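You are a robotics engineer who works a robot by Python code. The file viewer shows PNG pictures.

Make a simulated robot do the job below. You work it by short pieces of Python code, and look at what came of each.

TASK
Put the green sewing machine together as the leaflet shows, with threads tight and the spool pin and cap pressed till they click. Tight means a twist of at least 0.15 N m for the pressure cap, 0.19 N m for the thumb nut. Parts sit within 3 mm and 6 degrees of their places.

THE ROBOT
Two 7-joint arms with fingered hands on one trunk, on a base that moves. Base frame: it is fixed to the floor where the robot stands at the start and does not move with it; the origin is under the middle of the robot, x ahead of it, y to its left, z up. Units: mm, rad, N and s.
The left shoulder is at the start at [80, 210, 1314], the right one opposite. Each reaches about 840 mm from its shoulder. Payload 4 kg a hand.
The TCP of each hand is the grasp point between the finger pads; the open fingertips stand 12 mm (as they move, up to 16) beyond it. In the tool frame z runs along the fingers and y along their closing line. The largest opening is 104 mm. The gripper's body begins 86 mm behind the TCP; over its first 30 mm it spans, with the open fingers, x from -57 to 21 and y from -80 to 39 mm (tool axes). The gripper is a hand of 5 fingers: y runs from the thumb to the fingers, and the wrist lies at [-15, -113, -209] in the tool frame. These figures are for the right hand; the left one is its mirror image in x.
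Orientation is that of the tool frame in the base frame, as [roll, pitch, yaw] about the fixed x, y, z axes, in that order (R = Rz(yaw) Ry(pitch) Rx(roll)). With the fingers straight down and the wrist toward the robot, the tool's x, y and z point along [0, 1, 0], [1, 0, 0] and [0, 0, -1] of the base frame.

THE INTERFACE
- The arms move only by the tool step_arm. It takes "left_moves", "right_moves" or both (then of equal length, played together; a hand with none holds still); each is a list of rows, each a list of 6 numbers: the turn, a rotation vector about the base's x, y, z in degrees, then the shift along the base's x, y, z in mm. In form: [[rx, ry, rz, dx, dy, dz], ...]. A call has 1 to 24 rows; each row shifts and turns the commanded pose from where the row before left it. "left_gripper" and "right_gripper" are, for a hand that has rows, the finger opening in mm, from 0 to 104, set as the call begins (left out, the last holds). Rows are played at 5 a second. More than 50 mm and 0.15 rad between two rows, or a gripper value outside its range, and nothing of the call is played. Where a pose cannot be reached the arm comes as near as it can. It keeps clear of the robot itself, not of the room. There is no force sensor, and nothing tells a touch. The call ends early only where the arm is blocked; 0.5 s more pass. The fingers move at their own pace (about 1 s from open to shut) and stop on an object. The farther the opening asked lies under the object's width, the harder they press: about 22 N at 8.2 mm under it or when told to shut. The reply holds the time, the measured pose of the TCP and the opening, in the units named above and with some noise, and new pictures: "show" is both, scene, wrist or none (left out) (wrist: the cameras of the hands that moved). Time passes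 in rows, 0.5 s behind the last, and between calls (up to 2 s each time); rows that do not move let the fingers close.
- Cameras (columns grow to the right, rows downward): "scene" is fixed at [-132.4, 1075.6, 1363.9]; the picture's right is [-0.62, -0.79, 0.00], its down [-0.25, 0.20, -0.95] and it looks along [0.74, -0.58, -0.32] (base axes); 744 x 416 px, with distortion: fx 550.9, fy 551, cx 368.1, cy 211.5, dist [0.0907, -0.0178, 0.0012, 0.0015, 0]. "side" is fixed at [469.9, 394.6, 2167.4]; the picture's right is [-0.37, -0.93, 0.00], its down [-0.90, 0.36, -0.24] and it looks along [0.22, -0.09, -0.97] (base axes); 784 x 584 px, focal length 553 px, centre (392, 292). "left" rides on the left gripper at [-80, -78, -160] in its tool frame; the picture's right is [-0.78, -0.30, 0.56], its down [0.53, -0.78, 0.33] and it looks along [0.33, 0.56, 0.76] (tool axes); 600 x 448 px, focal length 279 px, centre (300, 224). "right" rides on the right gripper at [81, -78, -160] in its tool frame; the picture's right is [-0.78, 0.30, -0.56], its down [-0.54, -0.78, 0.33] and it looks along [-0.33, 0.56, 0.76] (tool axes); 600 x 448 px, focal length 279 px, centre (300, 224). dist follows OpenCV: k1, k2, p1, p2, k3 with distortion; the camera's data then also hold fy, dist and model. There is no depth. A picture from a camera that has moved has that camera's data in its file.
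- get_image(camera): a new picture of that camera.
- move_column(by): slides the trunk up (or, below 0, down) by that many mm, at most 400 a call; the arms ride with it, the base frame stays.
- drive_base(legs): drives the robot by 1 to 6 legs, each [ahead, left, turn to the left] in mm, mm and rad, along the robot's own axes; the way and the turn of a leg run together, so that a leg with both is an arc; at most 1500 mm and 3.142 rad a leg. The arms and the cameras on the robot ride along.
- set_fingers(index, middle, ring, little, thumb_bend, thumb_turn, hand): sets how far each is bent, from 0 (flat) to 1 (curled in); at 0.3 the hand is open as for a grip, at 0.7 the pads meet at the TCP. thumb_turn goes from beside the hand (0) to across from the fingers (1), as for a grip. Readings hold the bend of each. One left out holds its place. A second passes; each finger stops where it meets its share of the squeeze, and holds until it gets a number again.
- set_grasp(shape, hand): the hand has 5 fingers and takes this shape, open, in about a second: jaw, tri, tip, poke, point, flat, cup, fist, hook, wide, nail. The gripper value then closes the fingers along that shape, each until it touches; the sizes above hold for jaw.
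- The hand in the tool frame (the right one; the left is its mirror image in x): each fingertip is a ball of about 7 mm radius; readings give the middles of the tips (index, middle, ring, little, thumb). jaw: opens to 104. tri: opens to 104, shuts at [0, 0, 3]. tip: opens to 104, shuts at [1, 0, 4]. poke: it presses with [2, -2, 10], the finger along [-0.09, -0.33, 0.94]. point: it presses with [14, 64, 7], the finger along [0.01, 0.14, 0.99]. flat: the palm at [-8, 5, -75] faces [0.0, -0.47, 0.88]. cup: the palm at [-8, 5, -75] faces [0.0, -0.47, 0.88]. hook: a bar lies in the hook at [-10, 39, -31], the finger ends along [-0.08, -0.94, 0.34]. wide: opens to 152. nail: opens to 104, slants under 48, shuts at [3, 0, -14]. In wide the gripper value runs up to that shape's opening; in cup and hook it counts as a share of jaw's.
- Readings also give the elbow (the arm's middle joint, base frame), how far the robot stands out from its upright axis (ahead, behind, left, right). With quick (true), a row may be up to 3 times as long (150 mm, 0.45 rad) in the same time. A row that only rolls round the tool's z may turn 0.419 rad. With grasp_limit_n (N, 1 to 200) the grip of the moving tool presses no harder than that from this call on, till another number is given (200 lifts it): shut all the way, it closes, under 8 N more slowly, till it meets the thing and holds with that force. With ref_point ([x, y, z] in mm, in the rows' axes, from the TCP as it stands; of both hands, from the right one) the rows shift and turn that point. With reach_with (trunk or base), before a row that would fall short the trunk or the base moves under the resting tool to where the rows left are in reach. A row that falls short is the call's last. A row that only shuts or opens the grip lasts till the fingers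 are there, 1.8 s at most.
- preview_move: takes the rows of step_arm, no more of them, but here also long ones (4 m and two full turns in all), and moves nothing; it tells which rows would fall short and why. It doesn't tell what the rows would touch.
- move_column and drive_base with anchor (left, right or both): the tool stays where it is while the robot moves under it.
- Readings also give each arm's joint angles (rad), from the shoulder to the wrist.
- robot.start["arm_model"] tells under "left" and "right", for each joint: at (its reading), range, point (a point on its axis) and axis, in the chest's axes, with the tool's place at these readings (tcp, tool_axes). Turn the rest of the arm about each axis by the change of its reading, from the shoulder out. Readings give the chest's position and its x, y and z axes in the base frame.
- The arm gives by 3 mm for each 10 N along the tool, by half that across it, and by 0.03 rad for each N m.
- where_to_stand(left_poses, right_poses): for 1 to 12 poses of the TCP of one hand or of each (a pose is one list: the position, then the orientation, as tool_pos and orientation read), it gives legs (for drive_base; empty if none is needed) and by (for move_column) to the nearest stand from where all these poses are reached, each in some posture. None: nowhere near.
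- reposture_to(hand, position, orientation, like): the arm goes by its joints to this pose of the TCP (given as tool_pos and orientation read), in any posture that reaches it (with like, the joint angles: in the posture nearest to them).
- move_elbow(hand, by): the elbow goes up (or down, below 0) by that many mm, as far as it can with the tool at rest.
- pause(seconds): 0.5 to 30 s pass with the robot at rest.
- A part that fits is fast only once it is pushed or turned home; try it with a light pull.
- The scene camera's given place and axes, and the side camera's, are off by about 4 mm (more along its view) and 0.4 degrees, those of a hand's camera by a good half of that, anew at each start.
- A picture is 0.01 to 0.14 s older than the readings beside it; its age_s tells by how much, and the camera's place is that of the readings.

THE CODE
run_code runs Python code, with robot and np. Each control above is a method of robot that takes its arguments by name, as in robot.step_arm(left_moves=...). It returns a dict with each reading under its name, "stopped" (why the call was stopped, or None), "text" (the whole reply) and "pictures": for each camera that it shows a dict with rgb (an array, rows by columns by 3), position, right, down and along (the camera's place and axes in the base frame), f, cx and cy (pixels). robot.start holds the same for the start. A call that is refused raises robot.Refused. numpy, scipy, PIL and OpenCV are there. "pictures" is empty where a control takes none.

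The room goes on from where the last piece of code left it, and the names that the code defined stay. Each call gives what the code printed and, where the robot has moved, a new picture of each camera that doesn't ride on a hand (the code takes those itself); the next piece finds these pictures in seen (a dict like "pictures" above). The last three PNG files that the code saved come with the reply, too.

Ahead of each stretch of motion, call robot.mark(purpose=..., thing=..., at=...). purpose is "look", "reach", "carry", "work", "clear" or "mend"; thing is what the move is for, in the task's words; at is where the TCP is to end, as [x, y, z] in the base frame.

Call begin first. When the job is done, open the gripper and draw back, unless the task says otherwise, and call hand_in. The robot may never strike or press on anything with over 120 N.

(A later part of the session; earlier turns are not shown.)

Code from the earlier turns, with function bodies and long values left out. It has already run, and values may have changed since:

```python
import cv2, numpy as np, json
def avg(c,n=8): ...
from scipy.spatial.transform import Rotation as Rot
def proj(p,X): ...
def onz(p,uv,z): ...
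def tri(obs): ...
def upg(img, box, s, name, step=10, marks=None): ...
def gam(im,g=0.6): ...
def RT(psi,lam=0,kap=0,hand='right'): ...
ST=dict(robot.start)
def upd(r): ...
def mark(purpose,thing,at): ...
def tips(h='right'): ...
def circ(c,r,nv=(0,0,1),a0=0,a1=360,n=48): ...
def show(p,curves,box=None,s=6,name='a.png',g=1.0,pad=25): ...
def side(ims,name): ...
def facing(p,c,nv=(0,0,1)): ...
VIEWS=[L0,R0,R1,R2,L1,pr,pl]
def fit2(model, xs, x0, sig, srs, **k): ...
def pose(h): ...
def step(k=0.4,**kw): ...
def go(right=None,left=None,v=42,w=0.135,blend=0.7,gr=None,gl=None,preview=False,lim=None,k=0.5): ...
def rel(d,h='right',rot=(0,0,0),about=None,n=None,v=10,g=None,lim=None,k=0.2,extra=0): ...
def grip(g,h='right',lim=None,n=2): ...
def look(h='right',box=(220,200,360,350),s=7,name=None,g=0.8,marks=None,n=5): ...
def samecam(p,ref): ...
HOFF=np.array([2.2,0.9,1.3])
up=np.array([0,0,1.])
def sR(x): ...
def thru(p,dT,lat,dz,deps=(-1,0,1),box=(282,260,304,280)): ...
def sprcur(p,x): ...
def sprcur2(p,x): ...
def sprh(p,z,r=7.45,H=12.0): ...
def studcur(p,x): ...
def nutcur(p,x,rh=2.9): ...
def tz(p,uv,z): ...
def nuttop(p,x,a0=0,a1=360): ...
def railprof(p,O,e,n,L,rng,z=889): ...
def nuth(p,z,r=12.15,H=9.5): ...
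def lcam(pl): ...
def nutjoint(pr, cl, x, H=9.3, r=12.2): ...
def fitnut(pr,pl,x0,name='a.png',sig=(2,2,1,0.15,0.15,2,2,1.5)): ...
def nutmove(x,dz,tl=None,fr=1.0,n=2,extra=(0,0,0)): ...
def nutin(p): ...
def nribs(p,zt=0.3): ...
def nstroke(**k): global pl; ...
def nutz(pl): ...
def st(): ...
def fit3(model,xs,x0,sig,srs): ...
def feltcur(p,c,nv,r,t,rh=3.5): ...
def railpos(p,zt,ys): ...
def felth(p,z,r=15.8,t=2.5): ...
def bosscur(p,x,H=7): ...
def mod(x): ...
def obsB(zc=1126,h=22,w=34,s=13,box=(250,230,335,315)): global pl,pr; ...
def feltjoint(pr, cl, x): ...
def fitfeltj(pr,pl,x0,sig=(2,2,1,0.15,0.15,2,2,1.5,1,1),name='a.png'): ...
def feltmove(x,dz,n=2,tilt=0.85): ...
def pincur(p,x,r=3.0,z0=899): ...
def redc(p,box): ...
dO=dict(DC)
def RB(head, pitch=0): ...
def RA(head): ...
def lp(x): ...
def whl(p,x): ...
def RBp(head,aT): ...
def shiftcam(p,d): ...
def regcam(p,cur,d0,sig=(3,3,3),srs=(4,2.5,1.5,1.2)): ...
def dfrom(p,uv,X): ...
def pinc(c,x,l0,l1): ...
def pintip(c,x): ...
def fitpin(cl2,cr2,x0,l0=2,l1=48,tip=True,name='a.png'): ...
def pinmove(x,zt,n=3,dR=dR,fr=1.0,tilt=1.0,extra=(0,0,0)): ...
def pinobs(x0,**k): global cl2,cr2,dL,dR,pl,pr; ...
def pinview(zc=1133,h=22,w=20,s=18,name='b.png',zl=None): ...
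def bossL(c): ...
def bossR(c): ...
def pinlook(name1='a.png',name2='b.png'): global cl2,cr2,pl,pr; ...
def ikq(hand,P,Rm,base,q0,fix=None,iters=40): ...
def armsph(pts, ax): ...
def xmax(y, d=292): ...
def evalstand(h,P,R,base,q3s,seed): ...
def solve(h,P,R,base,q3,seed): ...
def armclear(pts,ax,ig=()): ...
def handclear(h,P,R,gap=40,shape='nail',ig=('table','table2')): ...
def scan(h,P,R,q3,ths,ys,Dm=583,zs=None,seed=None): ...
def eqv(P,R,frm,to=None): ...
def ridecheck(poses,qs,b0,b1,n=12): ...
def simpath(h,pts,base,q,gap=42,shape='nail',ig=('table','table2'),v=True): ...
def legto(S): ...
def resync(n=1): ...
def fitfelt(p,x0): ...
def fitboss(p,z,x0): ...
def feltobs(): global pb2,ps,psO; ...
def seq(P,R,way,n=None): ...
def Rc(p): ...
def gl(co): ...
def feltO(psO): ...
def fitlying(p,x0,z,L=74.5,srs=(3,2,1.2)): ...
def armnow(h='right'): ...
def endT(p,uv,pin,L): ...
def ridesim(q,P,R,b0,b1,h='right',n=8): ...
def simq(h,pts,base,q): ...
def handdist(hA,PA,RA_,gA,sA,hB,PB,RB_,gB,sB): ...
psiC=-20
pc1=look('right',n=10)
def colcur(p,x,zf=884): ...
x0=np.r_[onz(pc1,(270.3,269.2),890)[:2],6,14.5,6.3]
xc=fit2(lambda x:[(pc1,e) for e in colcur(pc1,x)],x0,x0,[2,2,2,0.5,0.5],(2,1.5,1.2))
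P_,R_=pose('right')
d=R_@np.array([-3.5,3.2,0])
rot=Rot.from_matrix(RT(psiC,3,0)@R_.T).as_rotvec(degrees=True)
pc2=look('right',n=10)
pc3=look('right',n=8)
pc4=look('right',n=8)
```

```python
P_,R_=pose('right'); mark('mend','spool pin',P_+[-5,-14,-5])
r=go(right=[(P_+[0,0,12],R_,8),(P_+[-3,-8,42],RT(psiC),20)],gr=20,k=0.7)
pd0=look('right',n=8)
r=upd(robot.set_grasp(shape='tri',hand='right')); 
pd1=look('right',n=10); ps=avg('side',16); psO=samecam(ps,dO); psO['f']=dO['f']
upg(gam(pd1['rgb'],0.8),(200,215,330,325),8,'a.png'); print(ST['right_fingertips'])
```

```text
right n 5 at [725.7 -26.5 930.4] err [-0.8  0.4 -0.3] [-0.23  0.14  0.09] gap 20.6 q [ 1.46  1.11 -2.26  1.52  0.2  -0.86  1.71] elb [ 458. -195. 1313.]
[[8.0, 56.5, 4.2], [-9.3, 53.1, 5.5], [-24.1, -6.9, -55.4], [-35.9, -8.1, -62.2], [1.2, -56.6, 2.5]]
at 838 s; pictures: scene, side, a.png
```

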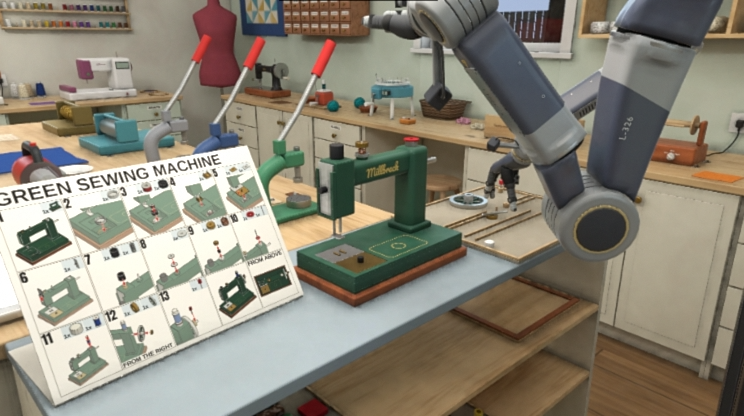

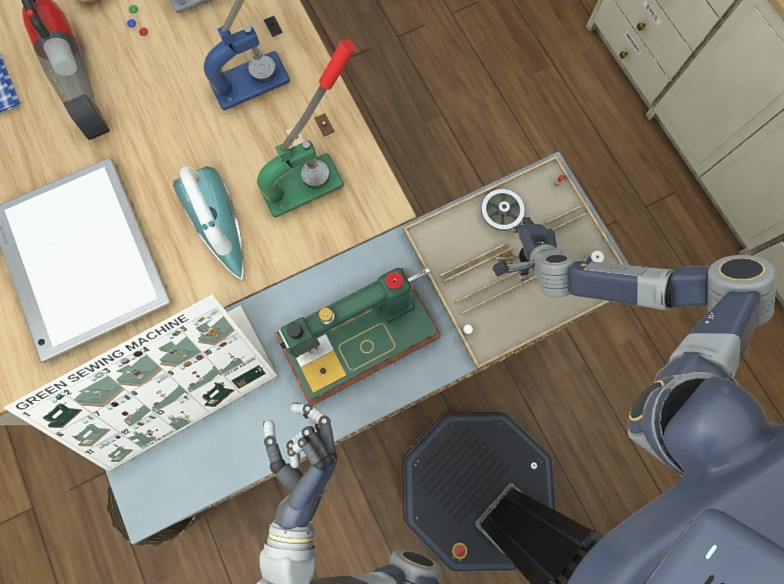

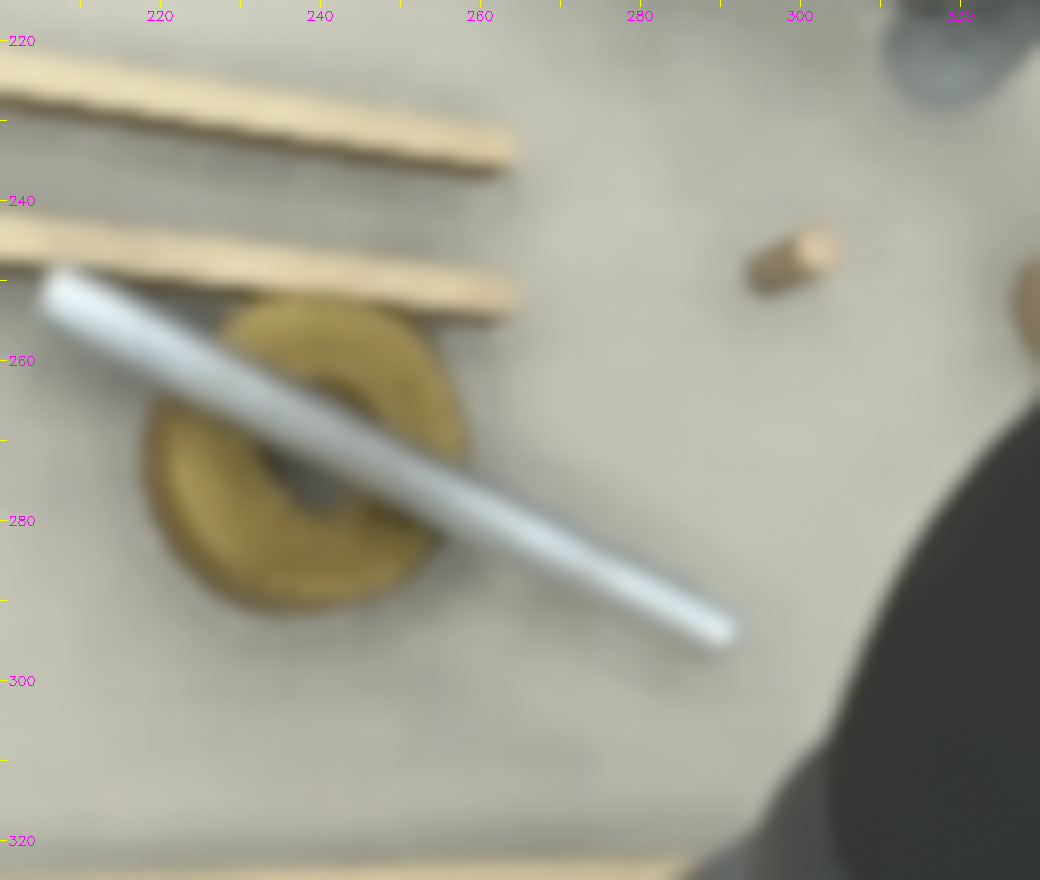

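```python
for z in (894,896,898):
    A3=onz(pd1,(206,250.8),z); B3=onz(pd1,(291.5,294.5),z); print(z,A3.round(1),B3.round(1),np.linalg.norm(A3-B3).round(1))
def colcur(p,x,zf=885.5):
    c=np.r_[x[:2],zf]; f=facing(p,c); t=c+x[2]*up
    return [circ(c,x[3],(0,0,1),f-15,f+75,16),circ(t,x[3],(0,0,1),f+185,f+235,8),circ(t,x[4],(0,0,1),f+25,f+75,6)]
x0=np.r_[onz(pd1,(240,271),893)[:2],7.6,15,6.1]
xc=fit2(lambda x:[(pd1,e) for e in colcur(pd1,x)],x0,x0,[2,2,0.5,0.3,0.3],(2,1.5,1.2)); print(xc.round(2),fit2.info)
A3=onz(pd1,(206,250.8),896); B3=onz(pd1,(291.5,294.5),896); u3=(A3-B3)/np.linalg.norm(A3-B3); psi3=np.degrees(np.arctan2(-u3[0],u3[1])); R3=RT(psi3)
print(psi3,((np.r_[xc[:2],896]-B3)@R3).round(1))
for uv in [(264.5,251.5),(302,246.5)]: print(((onz(pd1,uv,889.5 if uv[0]<280 else 897)-B3)@R3).round(1))
show(pd1,colcur(pd1,xc),s=12,pad=8,g=0.7)
for v in VIEWS:
    if 'tips' in v and abs(v['tool'][0][0]-761.5)<2 and abs(v['tool'][0][1]+102.5)<2: print(np.array(v['tips'])[[0,1,4]].tolist())
```

```text
894 [743.   26.7 894. ] [720.2 -46.7 894. ] 76.8
896 [742.3  27.2 896. ] [719.8 -45.5 896. ] 76.0
898 [741.7  27.7 898. ] [719.4 -44.2 898. ] 75.3
[733.04  -1.28   7.6   14.94   6.46] (29, 0.15)
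-17.222113654073624 [46.1 -0.5  0. ]
[32.5 25.   6.5]
[ 4.1 43.4 -1. ]
[[8.0, 16.5, 3.4], [-9.1, 16.5, 3.8], [-0.6, -16.3, 2.5]]
[[7.9, 11.4, 4.5], [-9.1, 13.3, 4.4], [-0.6, -13.2, 3.0]]
[[9.1, 1.3, 4.3], [-9.0, 2.8, 4.0], [-0.3, -4.9, 3.7]]
[[9.2, 1.0, 3.4], [-9.0, 0.6, 2.9], [0.7, -2.7, 2.1]]
[[7.4, -1.2, 3.0], [-8.8, 1.3, 2.7], [-0.4, -3.8, 3.1]]
at 838 s; pictures: a.png
```

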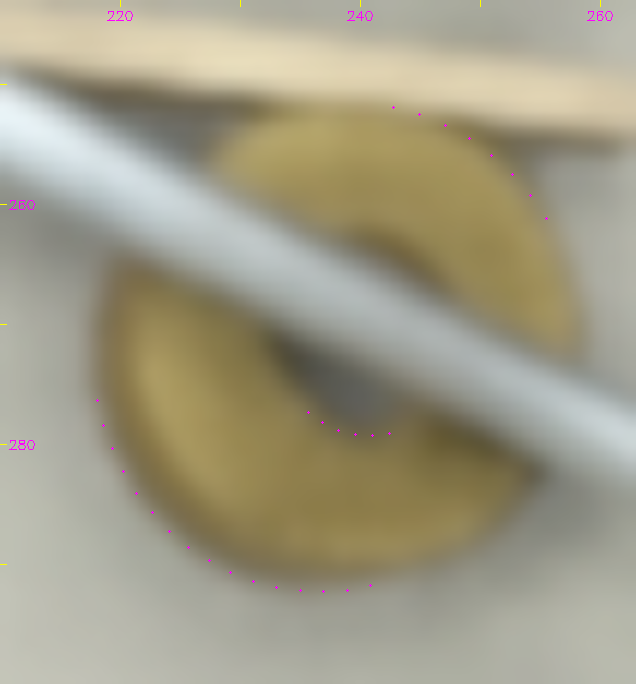

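```python
GT=np.array([-13.0,0.0,5.3]); PT=B3-R3@GT; print(PT)
mark('mend','spool pin',PT)
r=go(right=[(PT+[0,0,24],R3,4),(PT+[0,0,5],R3,8)],gr=15,k=0.5); st()
pd2=look('right',n=10); P_,R_=pd2['tool']
upg(gam(pd2['rgb'],0.8),(205,205,335,325),8,'a.png',marks=np.vstack([proj(pd2,np.array([A3,B3])),proj(pd2,P_+(tips('right')[[0,1,4]]+HOFF)@R_.T)]))
```

```text
[723.667 -33.044 901.3  ]
right n 6 at [723.9 -33.  905.6] err [ 0.2 -0.  -0.7] [0.18 0.12 0.17] gap 22.6 q [ 1.48  1.07 -2.29  1.44  0.15 -0.75  1.7 ] elb [ 453. -194. 1298.]
dev [ 0.1 -0.  -0.4] rdev [0.09 0.06 0.08] gap 22.6 [[8.8, 16.5, 3.6], [-8.0, 16.0, 2.8], [0.1, -16.4, 1.8]]
at 840 s; pictures: scene, side, a.png
```

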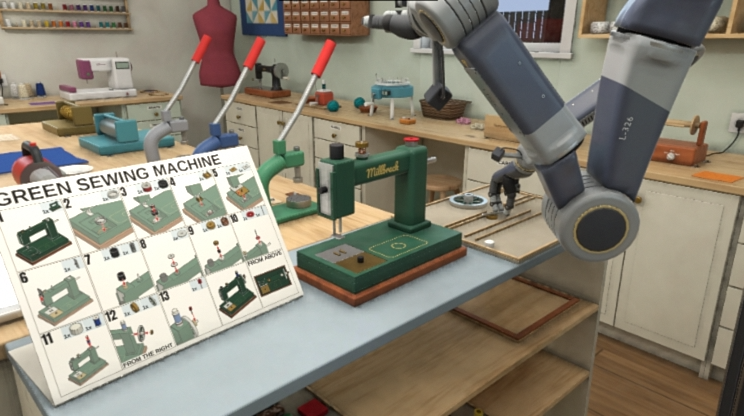

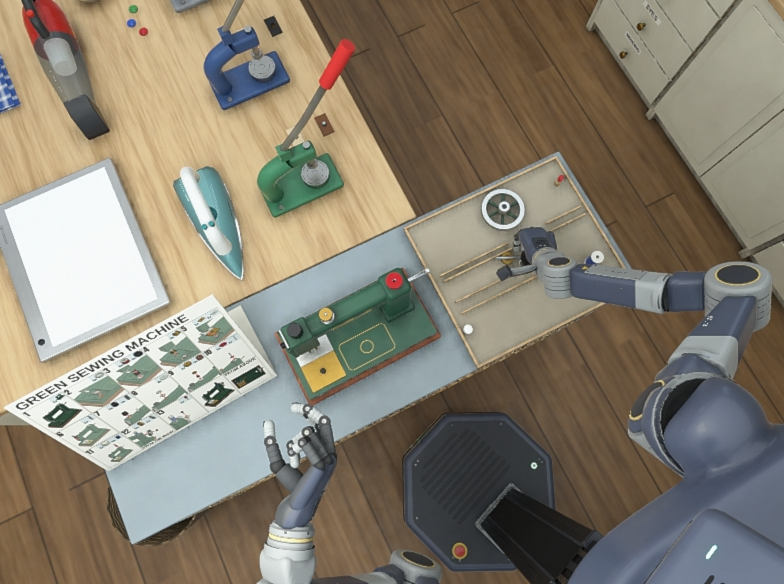

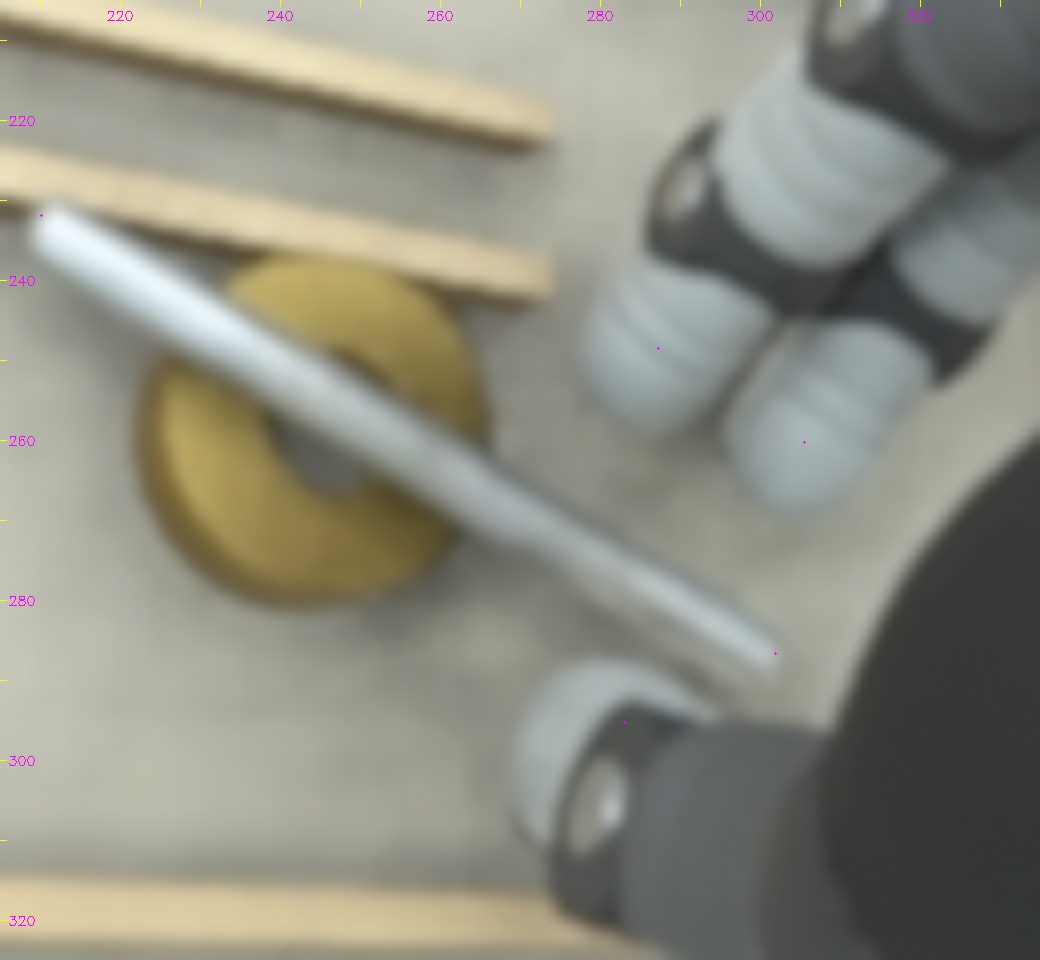

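```python
r=rel(R3@np.array([0,-0.8,0])+[0,0,-4.8],n=2,k=0); st()
pd3=look('right',n=10); P_,R_=pd3['tool']
upg(gam(pd3['rgb'],0.8),(205,205,335,325),8,'a.png',marks=np.vstack([proj(pd3,np.array([A3,B3])),proj(pd3,P_+(tips('right')[[0,1,4]]+HOFF)@R_.T)]))
```

```text
est [723.  -32.8 901.1] dev [-0.6 -0.6 -0.7] [0.03 0.08 0.14] gap 15.8
dev [-0.6 -0.6 -0.7] rdev [0.03 0.08 0.14] gap 15.8 [[8.4, 14.2, 4.1], [-9.2, 13.4, 2.4], [0.2, -14.8, 3.1]]
at 841 s; pictures: scene, side, a.png
```

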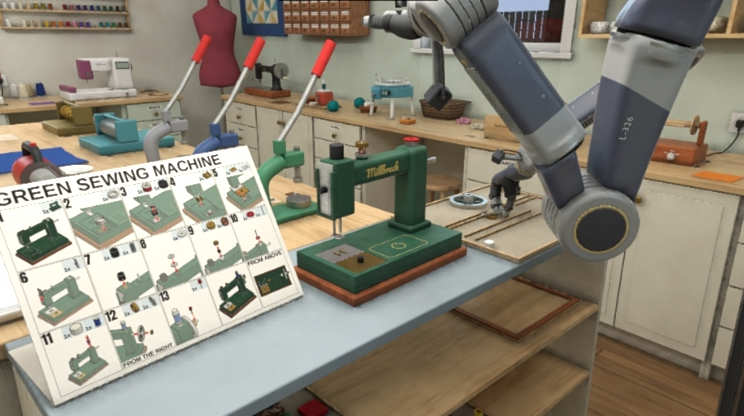

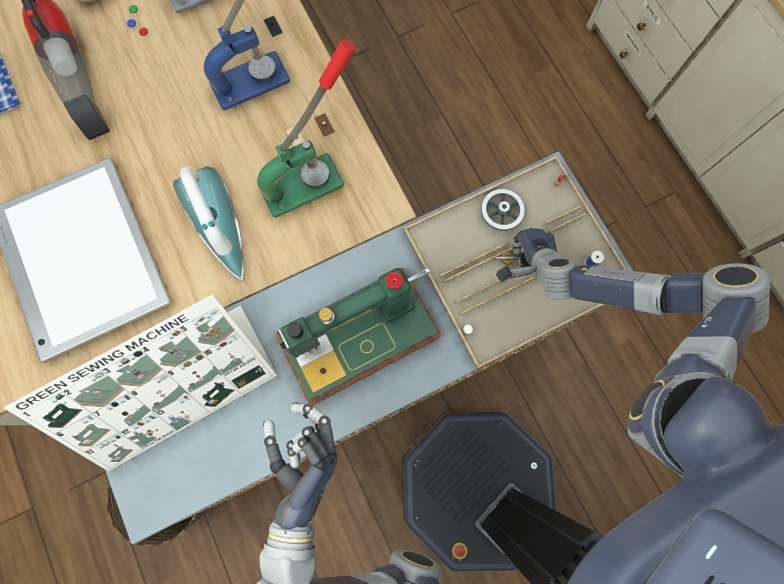

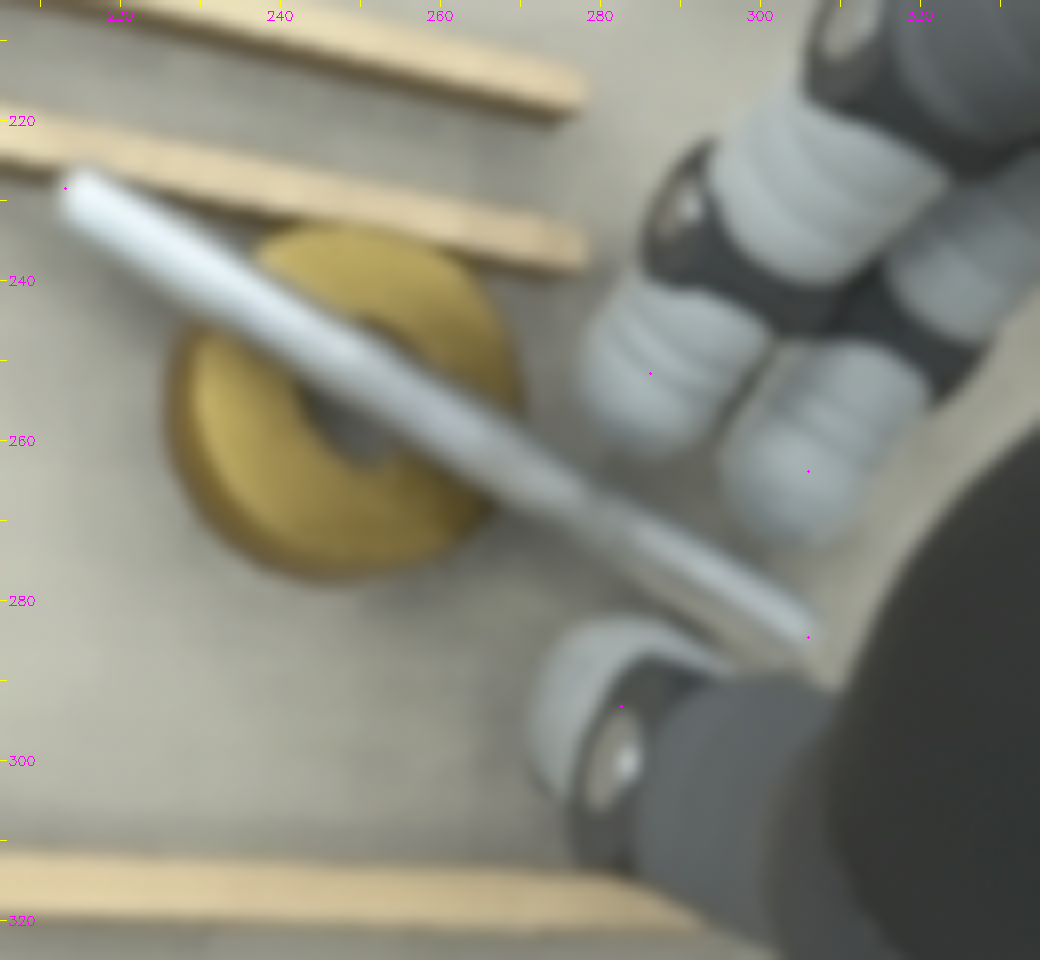

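```python
r=rel([0,0,-1.5],n=1,k=0); st()
pd4=look('right',n=10)
side([upg(gam(p['rgb'],0.8),(215,215,325,305),7,None) for p in (pd3,pd4)],'a.png')
```

```text
est [723.  -32.8 899.6] dev [-0.7 -1.1  0.5] [0.02 0.06 0.14] gap 13.5
dev [-0.7 -1.1  0.5] rdev [0.02 0.06 0.14] gap 13.5 [[8.4, 14.2, 4.1], [-9.0, 13.9, 3.9], [0.7, -16.6, 3.0]]
at 842 s; pictures: scene, side, a.png
```

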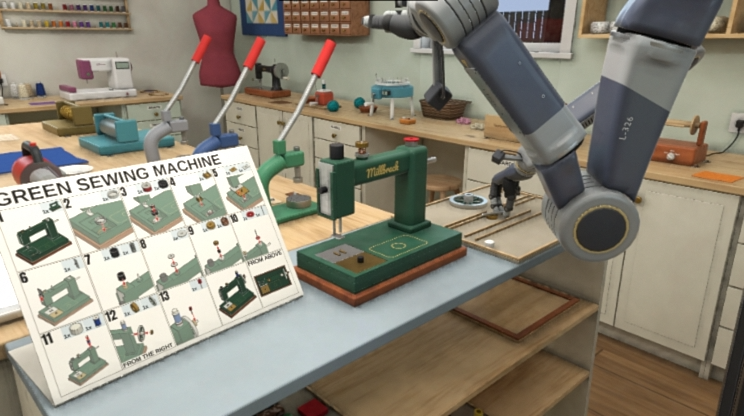

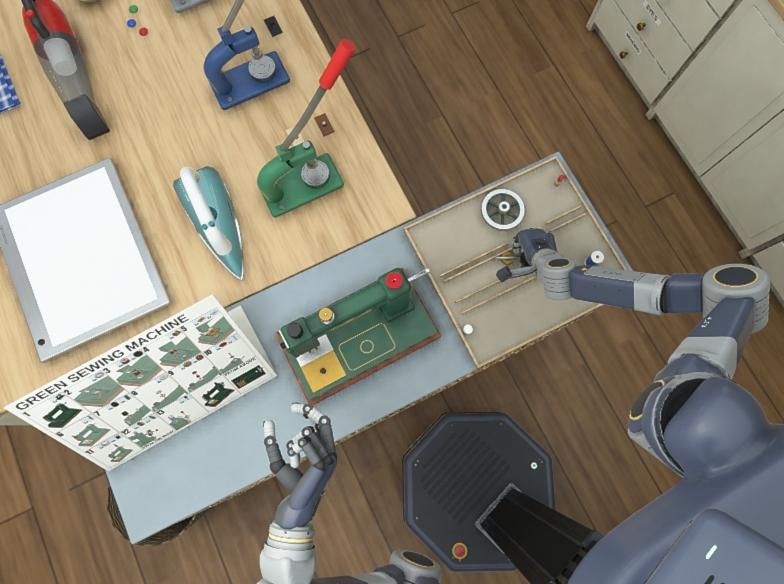

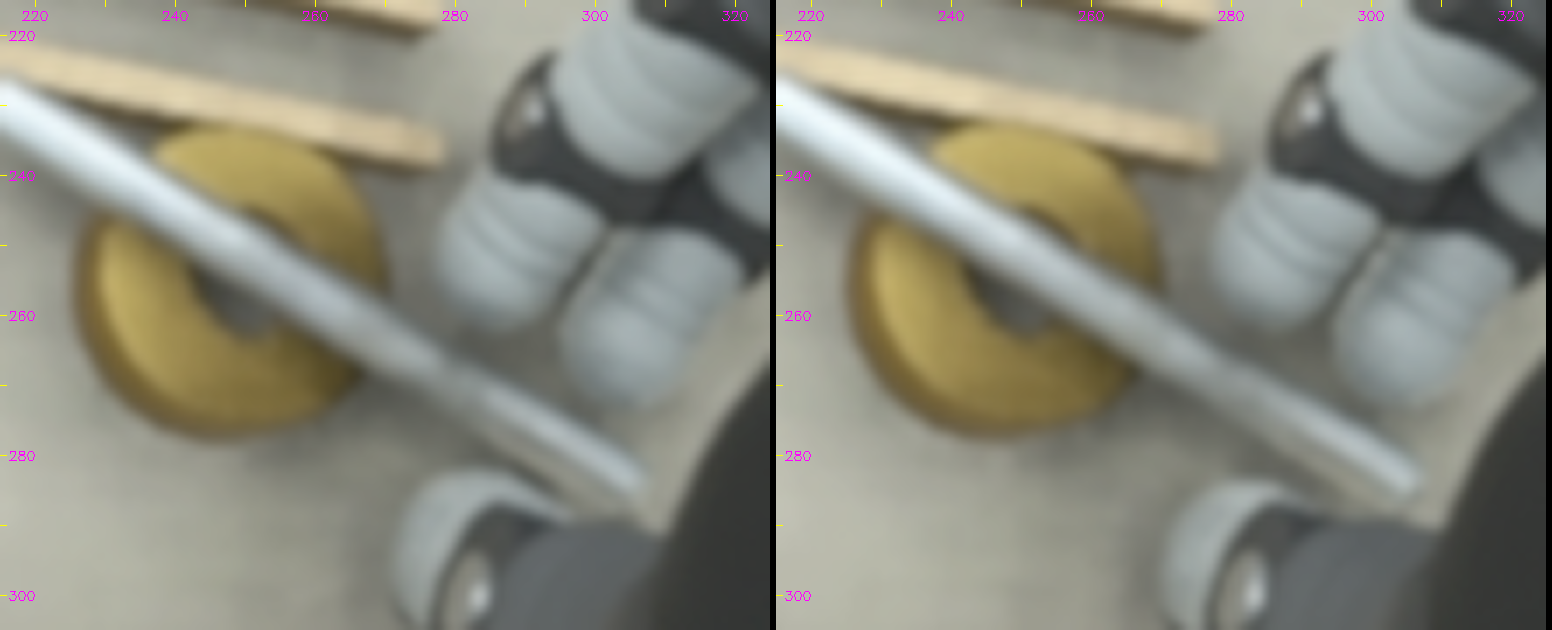

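```python
r=step(k=0,right_moves=[[0,0,0,0,0,0.7],[0]*6,[0]*6,[0]*6,[0]*6],right_gripper=0,grasp_limit_n=7); st()
pd5=look('right',n=10)
side([upg(gam(p['rgb'],0.8),(205,210,325,305),7,None) for p in (pd4,pd5)],'a.png')
```

```text
dev [-0.6 -0.7 -0. ] rdev [-0.06  0.04  0.05] gap 0.0 [[9.3, 4.7, 3.8], [-9.2, 4.6, 4.4], [-0.3, -3.0, 3.1]]
at 843 s; pictures: scene, side, a.png
```

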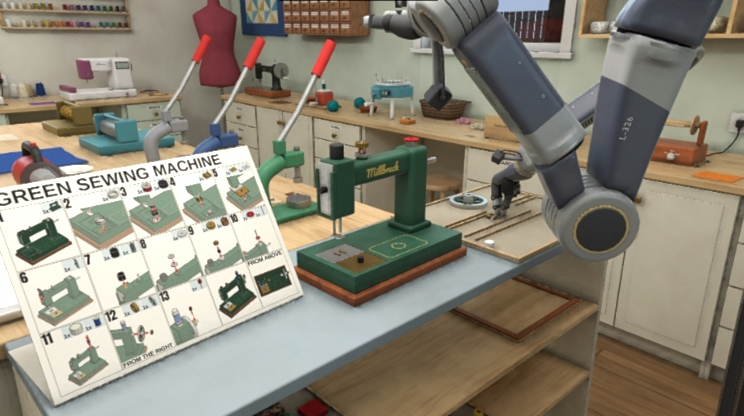

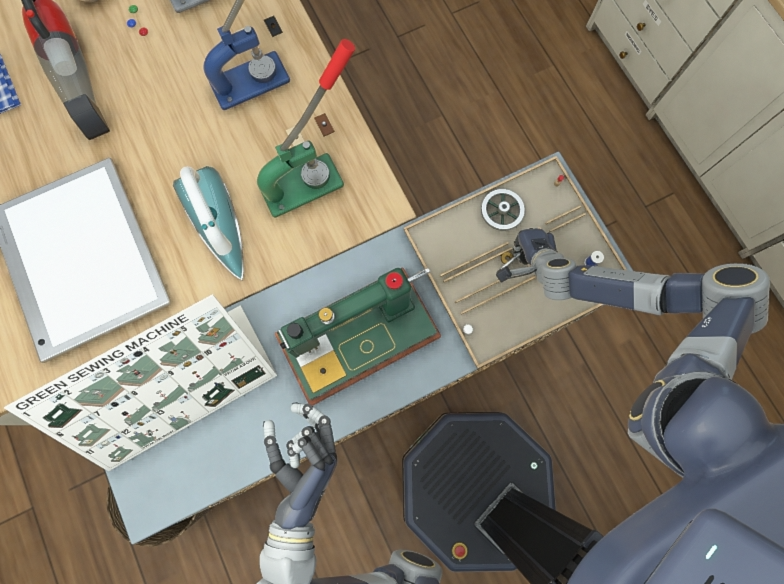

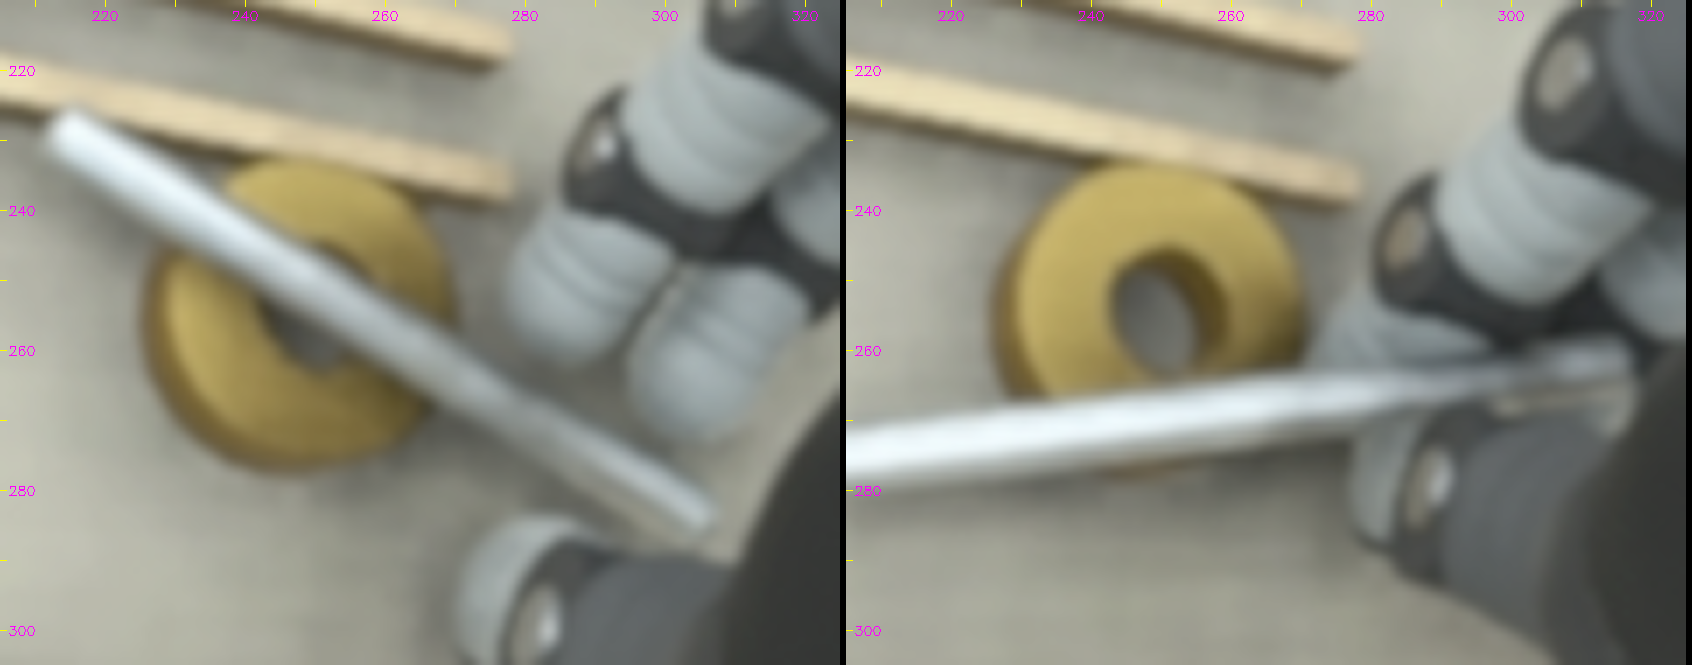

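```python
upg(gam(pd5['rgb'],0.8),(160,205,350,325),7,'a.png')
ps=avg('side',24); psO=samecam(ps,dO); psO['f']=dO['f']; pc_=avg('scene',24)
side([upg(ps['rgb'],(480,230,540,290),12,None),upg(pc_['rgb'],(470,185,530,245),12,None)],'b.png')
print(ST['right_bend'],ST['right_fingertips'])
```

```text
[0.7, 0.71, 1.0, 1.0, 0.7, 1.0] [[9.3, 4.7, 3.8], [-9.2, 4.6, 4.4], [-24.9, -6.8, -62.2], [-36.0, -6.9, -68.4], [-0.3, -3.0, 3.1]]
at 843 s; pictures: a.png, b.png
```

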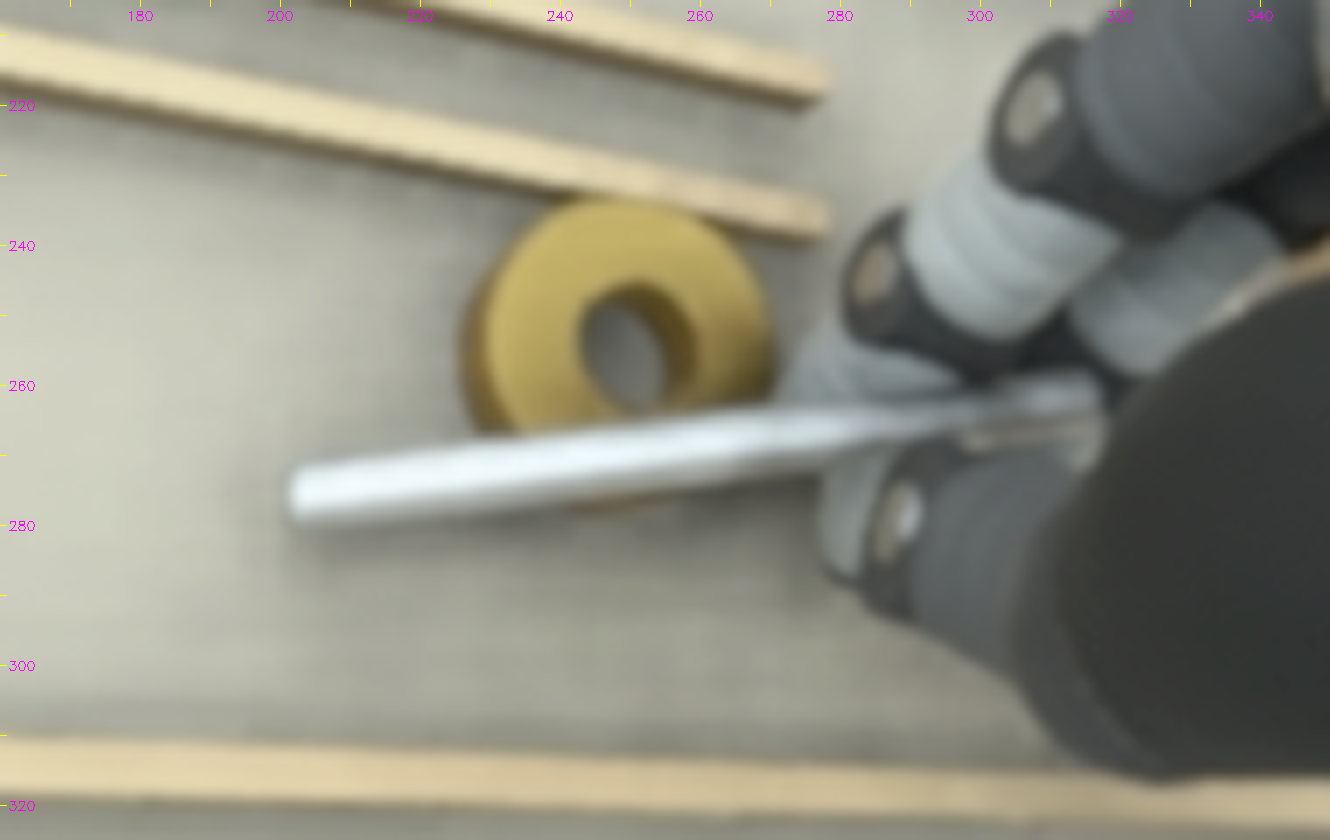

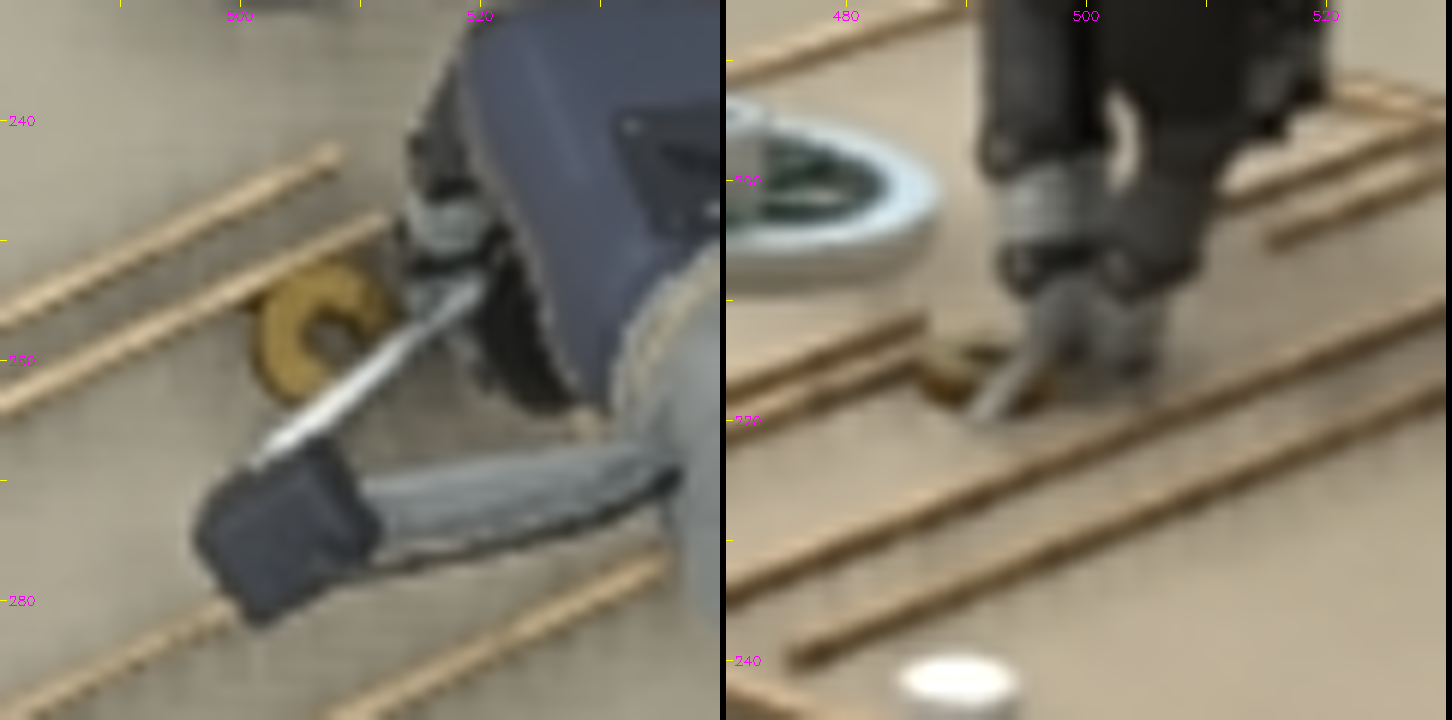

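```python
P_,R_=pd5['tool']
for zf in (888.5,890,892):
    Fa=onz(pd5,(201.7,276),zf); Ft=(Fa-P_)@R_; e=endT(pd5,(316.5,263.2),Ft,75.0); print(zf,Fa.round(1),Ft.round(1),e,[(P_+R_@x).round(1) for x in e])
print(tri([(pd5,(201.7,276)),(pc_,(490.8,219.7))]))
for z in (896,898,900):
    a=onz(pd4,(213.3,228.3),z); b=onz(pd4,(306.5,284.5),z); print(z,np.linalg.norm(a-b).round(1),((b-pd4['tool'][0])@pd4['tool'][1]).round(1))
print('rail2',onz(pd5,(200,313.5),889.5),onz(pd5,(300,318),889.5),'rail3',onz(pd5,(180,217),889.5),onz(pd5,(277,236),889.5),'collar',onz(pd5,(250.5,254),893))
```

```text
888.5 [713.3  26.4 888.5] [ 53.7 -26.7  11.9] [array([ 17.6, -14. , -52.6]), array([ -7. ,  11.2, -10.4])] [array([714.9, -11.9, 953. ]), array([731.7, -42.8, 910.7])]
890 [712.9  26.8 890. ] [ 53.9 -27.2  10.4] [array([ 19. , -15.4, -54.9]), array([ -7. ,  11.2, -10.4])] [array([714. , -10.2, 955.3]), array([731.7, -42.8, 910.7])]
892 [712.4  27.2 892. ] [ 54.2 -27.8   8.4] [array([ 20.7, -17.1, -57.8]), array([ -7. ,  11.2, -10.5])] [array([712.8,  -8.1, 958.2]), array([731.7, -42.8, 910.8])]
(array([709.262,  27.193, 897.685]), [[1.7, 3.6], [-1.0, -0.1]])
896 75.7 [-12.6   0.2   3.6]
898 74.8 [-11.4  -0.7   1.6]
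900 73.9 [-10.3  -1.7  -0.4]
rail2 [691.772  23.168 889.5  ] [697.239 -45.616 889.5  ] rail3 [746.195  46.959 889.5  ] [752.861 -21.196 889.5  ] collar [732.821  -0.933 893.   ]
at 843 s; pictures: none, as the robot has not moved
```

```python
P_,R_=pose('right'); mark('mend','spool pin',P_+[-9,-50,3])
r=go(right=[(P_+[-5,-6,3],R_,4),(P_+[-9,-50,3],R_,6)],k=0.5,blend=1.0); st()
pd6=look('right',n=10); upg(gam(pd6['rgb'],0.8),(130,180,350,325),6,'a.png')
```

```text
right n 12 at [713.1 -83.9 904.2] err [-0.9 -1.1  0.9] [0.   0.   0.06] gap 0.0 q [ 1.58  1.12 -2.34  1.41  0.14 -0.62  1.68] elb [ 430. -212. 1315.]
dev [-0.4 -0.6  0.4] rdev [0.   0.   0.03] gap 0.0 [[9.3, 4.7, 3.8], [-9.2, 4.6, 4.4], [-0.3, -3.0, 3.1]]
at 846 s; pictures: scene, side, a.png
```

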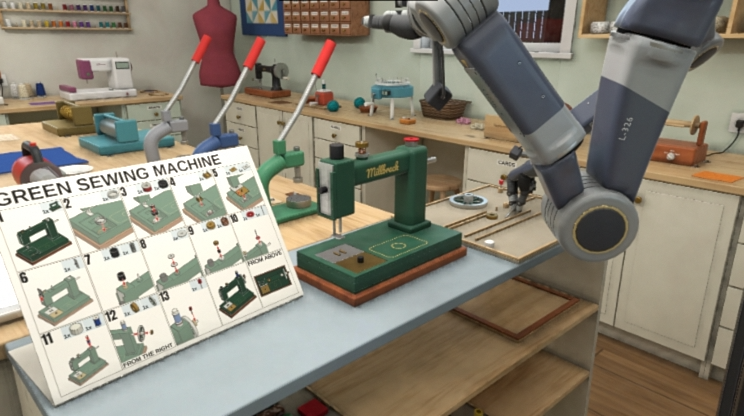

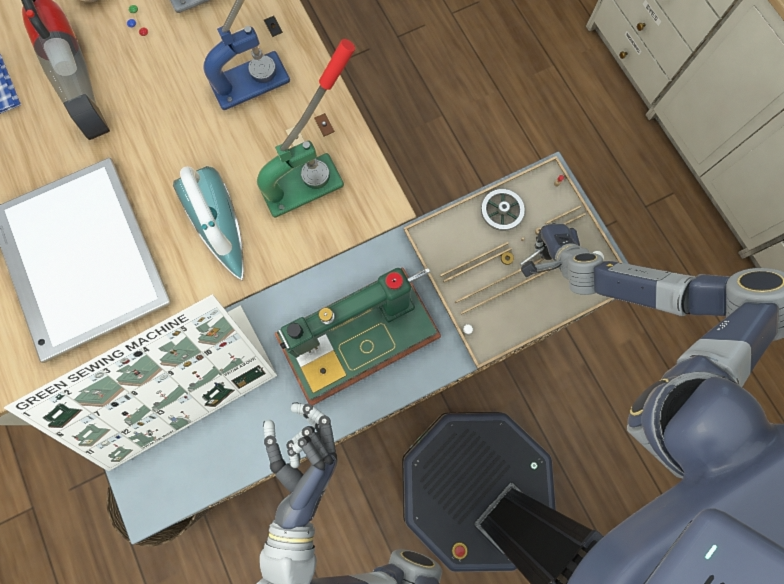

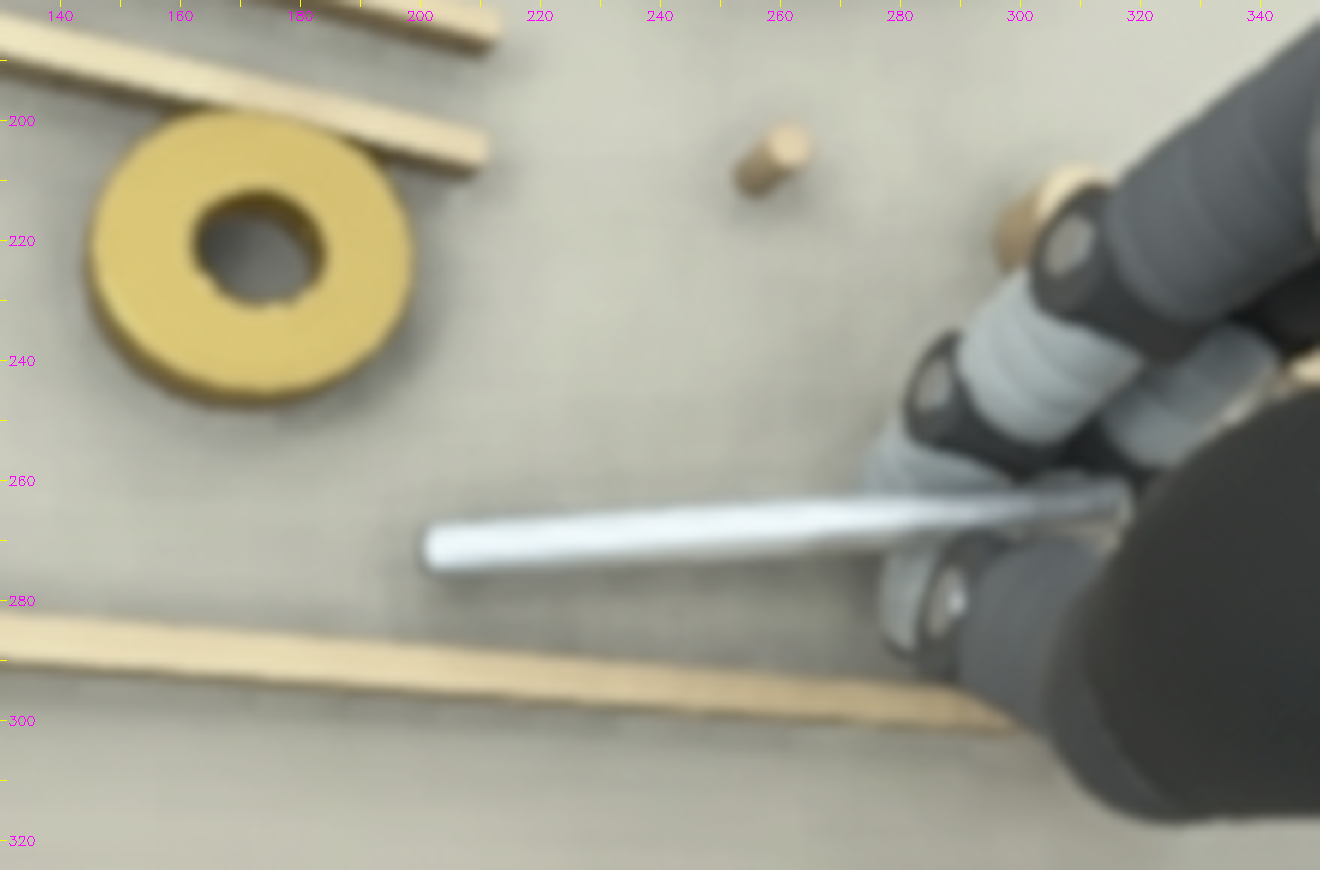

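```python
r=rel([12,-6,-1.5],n=3,k=0.5)
r=step(k=0.3,right_moves=[[0]*6]*4,right_gripper=9); st()
pd7=look('right',n=10); upg(gam(pd7['rgb'],0.8),(130,180,350,325),6,'a.png')
```

```text
est [725.4 -89.5 902.1] dev [-0.3 -0.4 -0.3] [ 0.07  0.08 -0.02] gap 0.0
dev [-0.3  0.  -0.1] rdev [ 0.02 -0.   -0.01] gap 8.9 [[8.8, 11.5, 4.2], [-8.6, 12.0, 4.6], [0.1, -12.7, 2.4]]
at 849 s; pictures: scene, side, a.png
```

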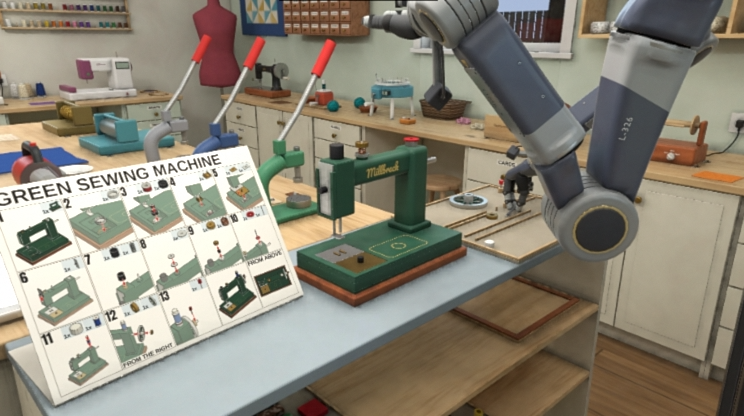

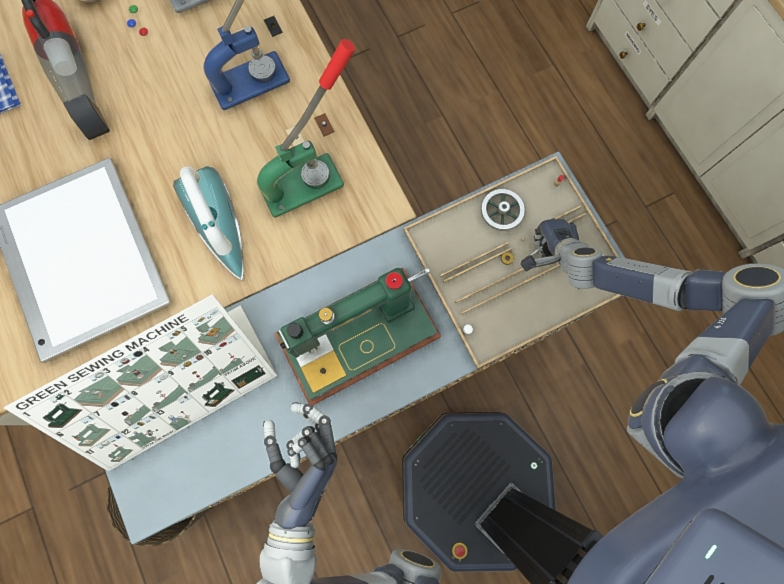

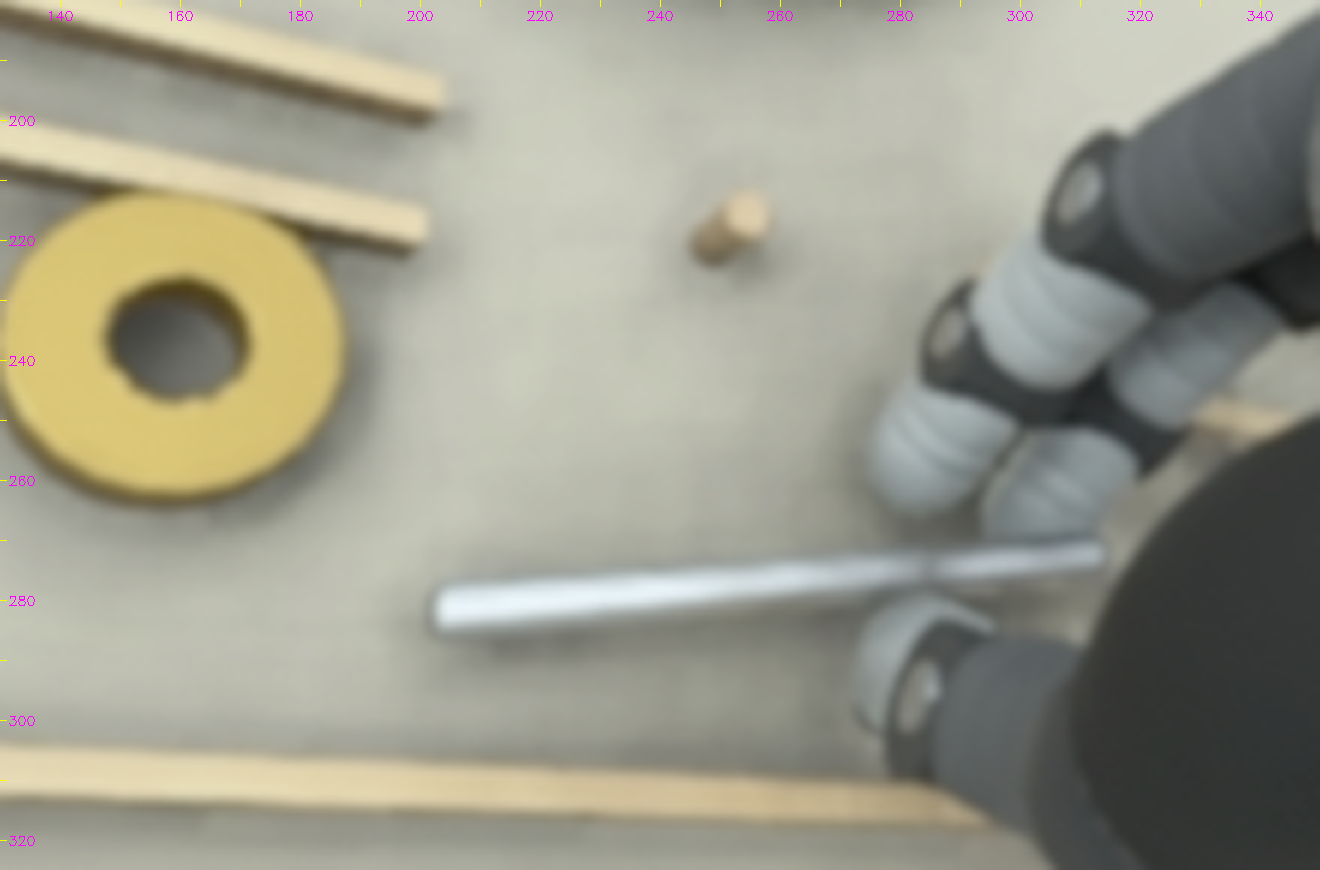

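```python
r=rel([0,0,0],rot=[0,0,18],n=4,g=19,k=0.3); st()
pd8=look('right',n=10); upg(gam(pd8['rgb'],0.8),(130,180,350,325),6,'a.png')
```

```text
est [725.8 -89.9 902.3] dev [ 1.7 -1.1  0.6] [ 0.2  -0.02  0.06] gap 18.6
dev [ 1.2 -0.7  0.4] rdev [ 0.14 -0.01  0.04] gap 18.6 [[8.9, 15.7, 4.1], [-9.4, 17.3, 3.8], [0.1, -17.8, 3.3]]
at 850 s; pictures: scene, side, a.png
```

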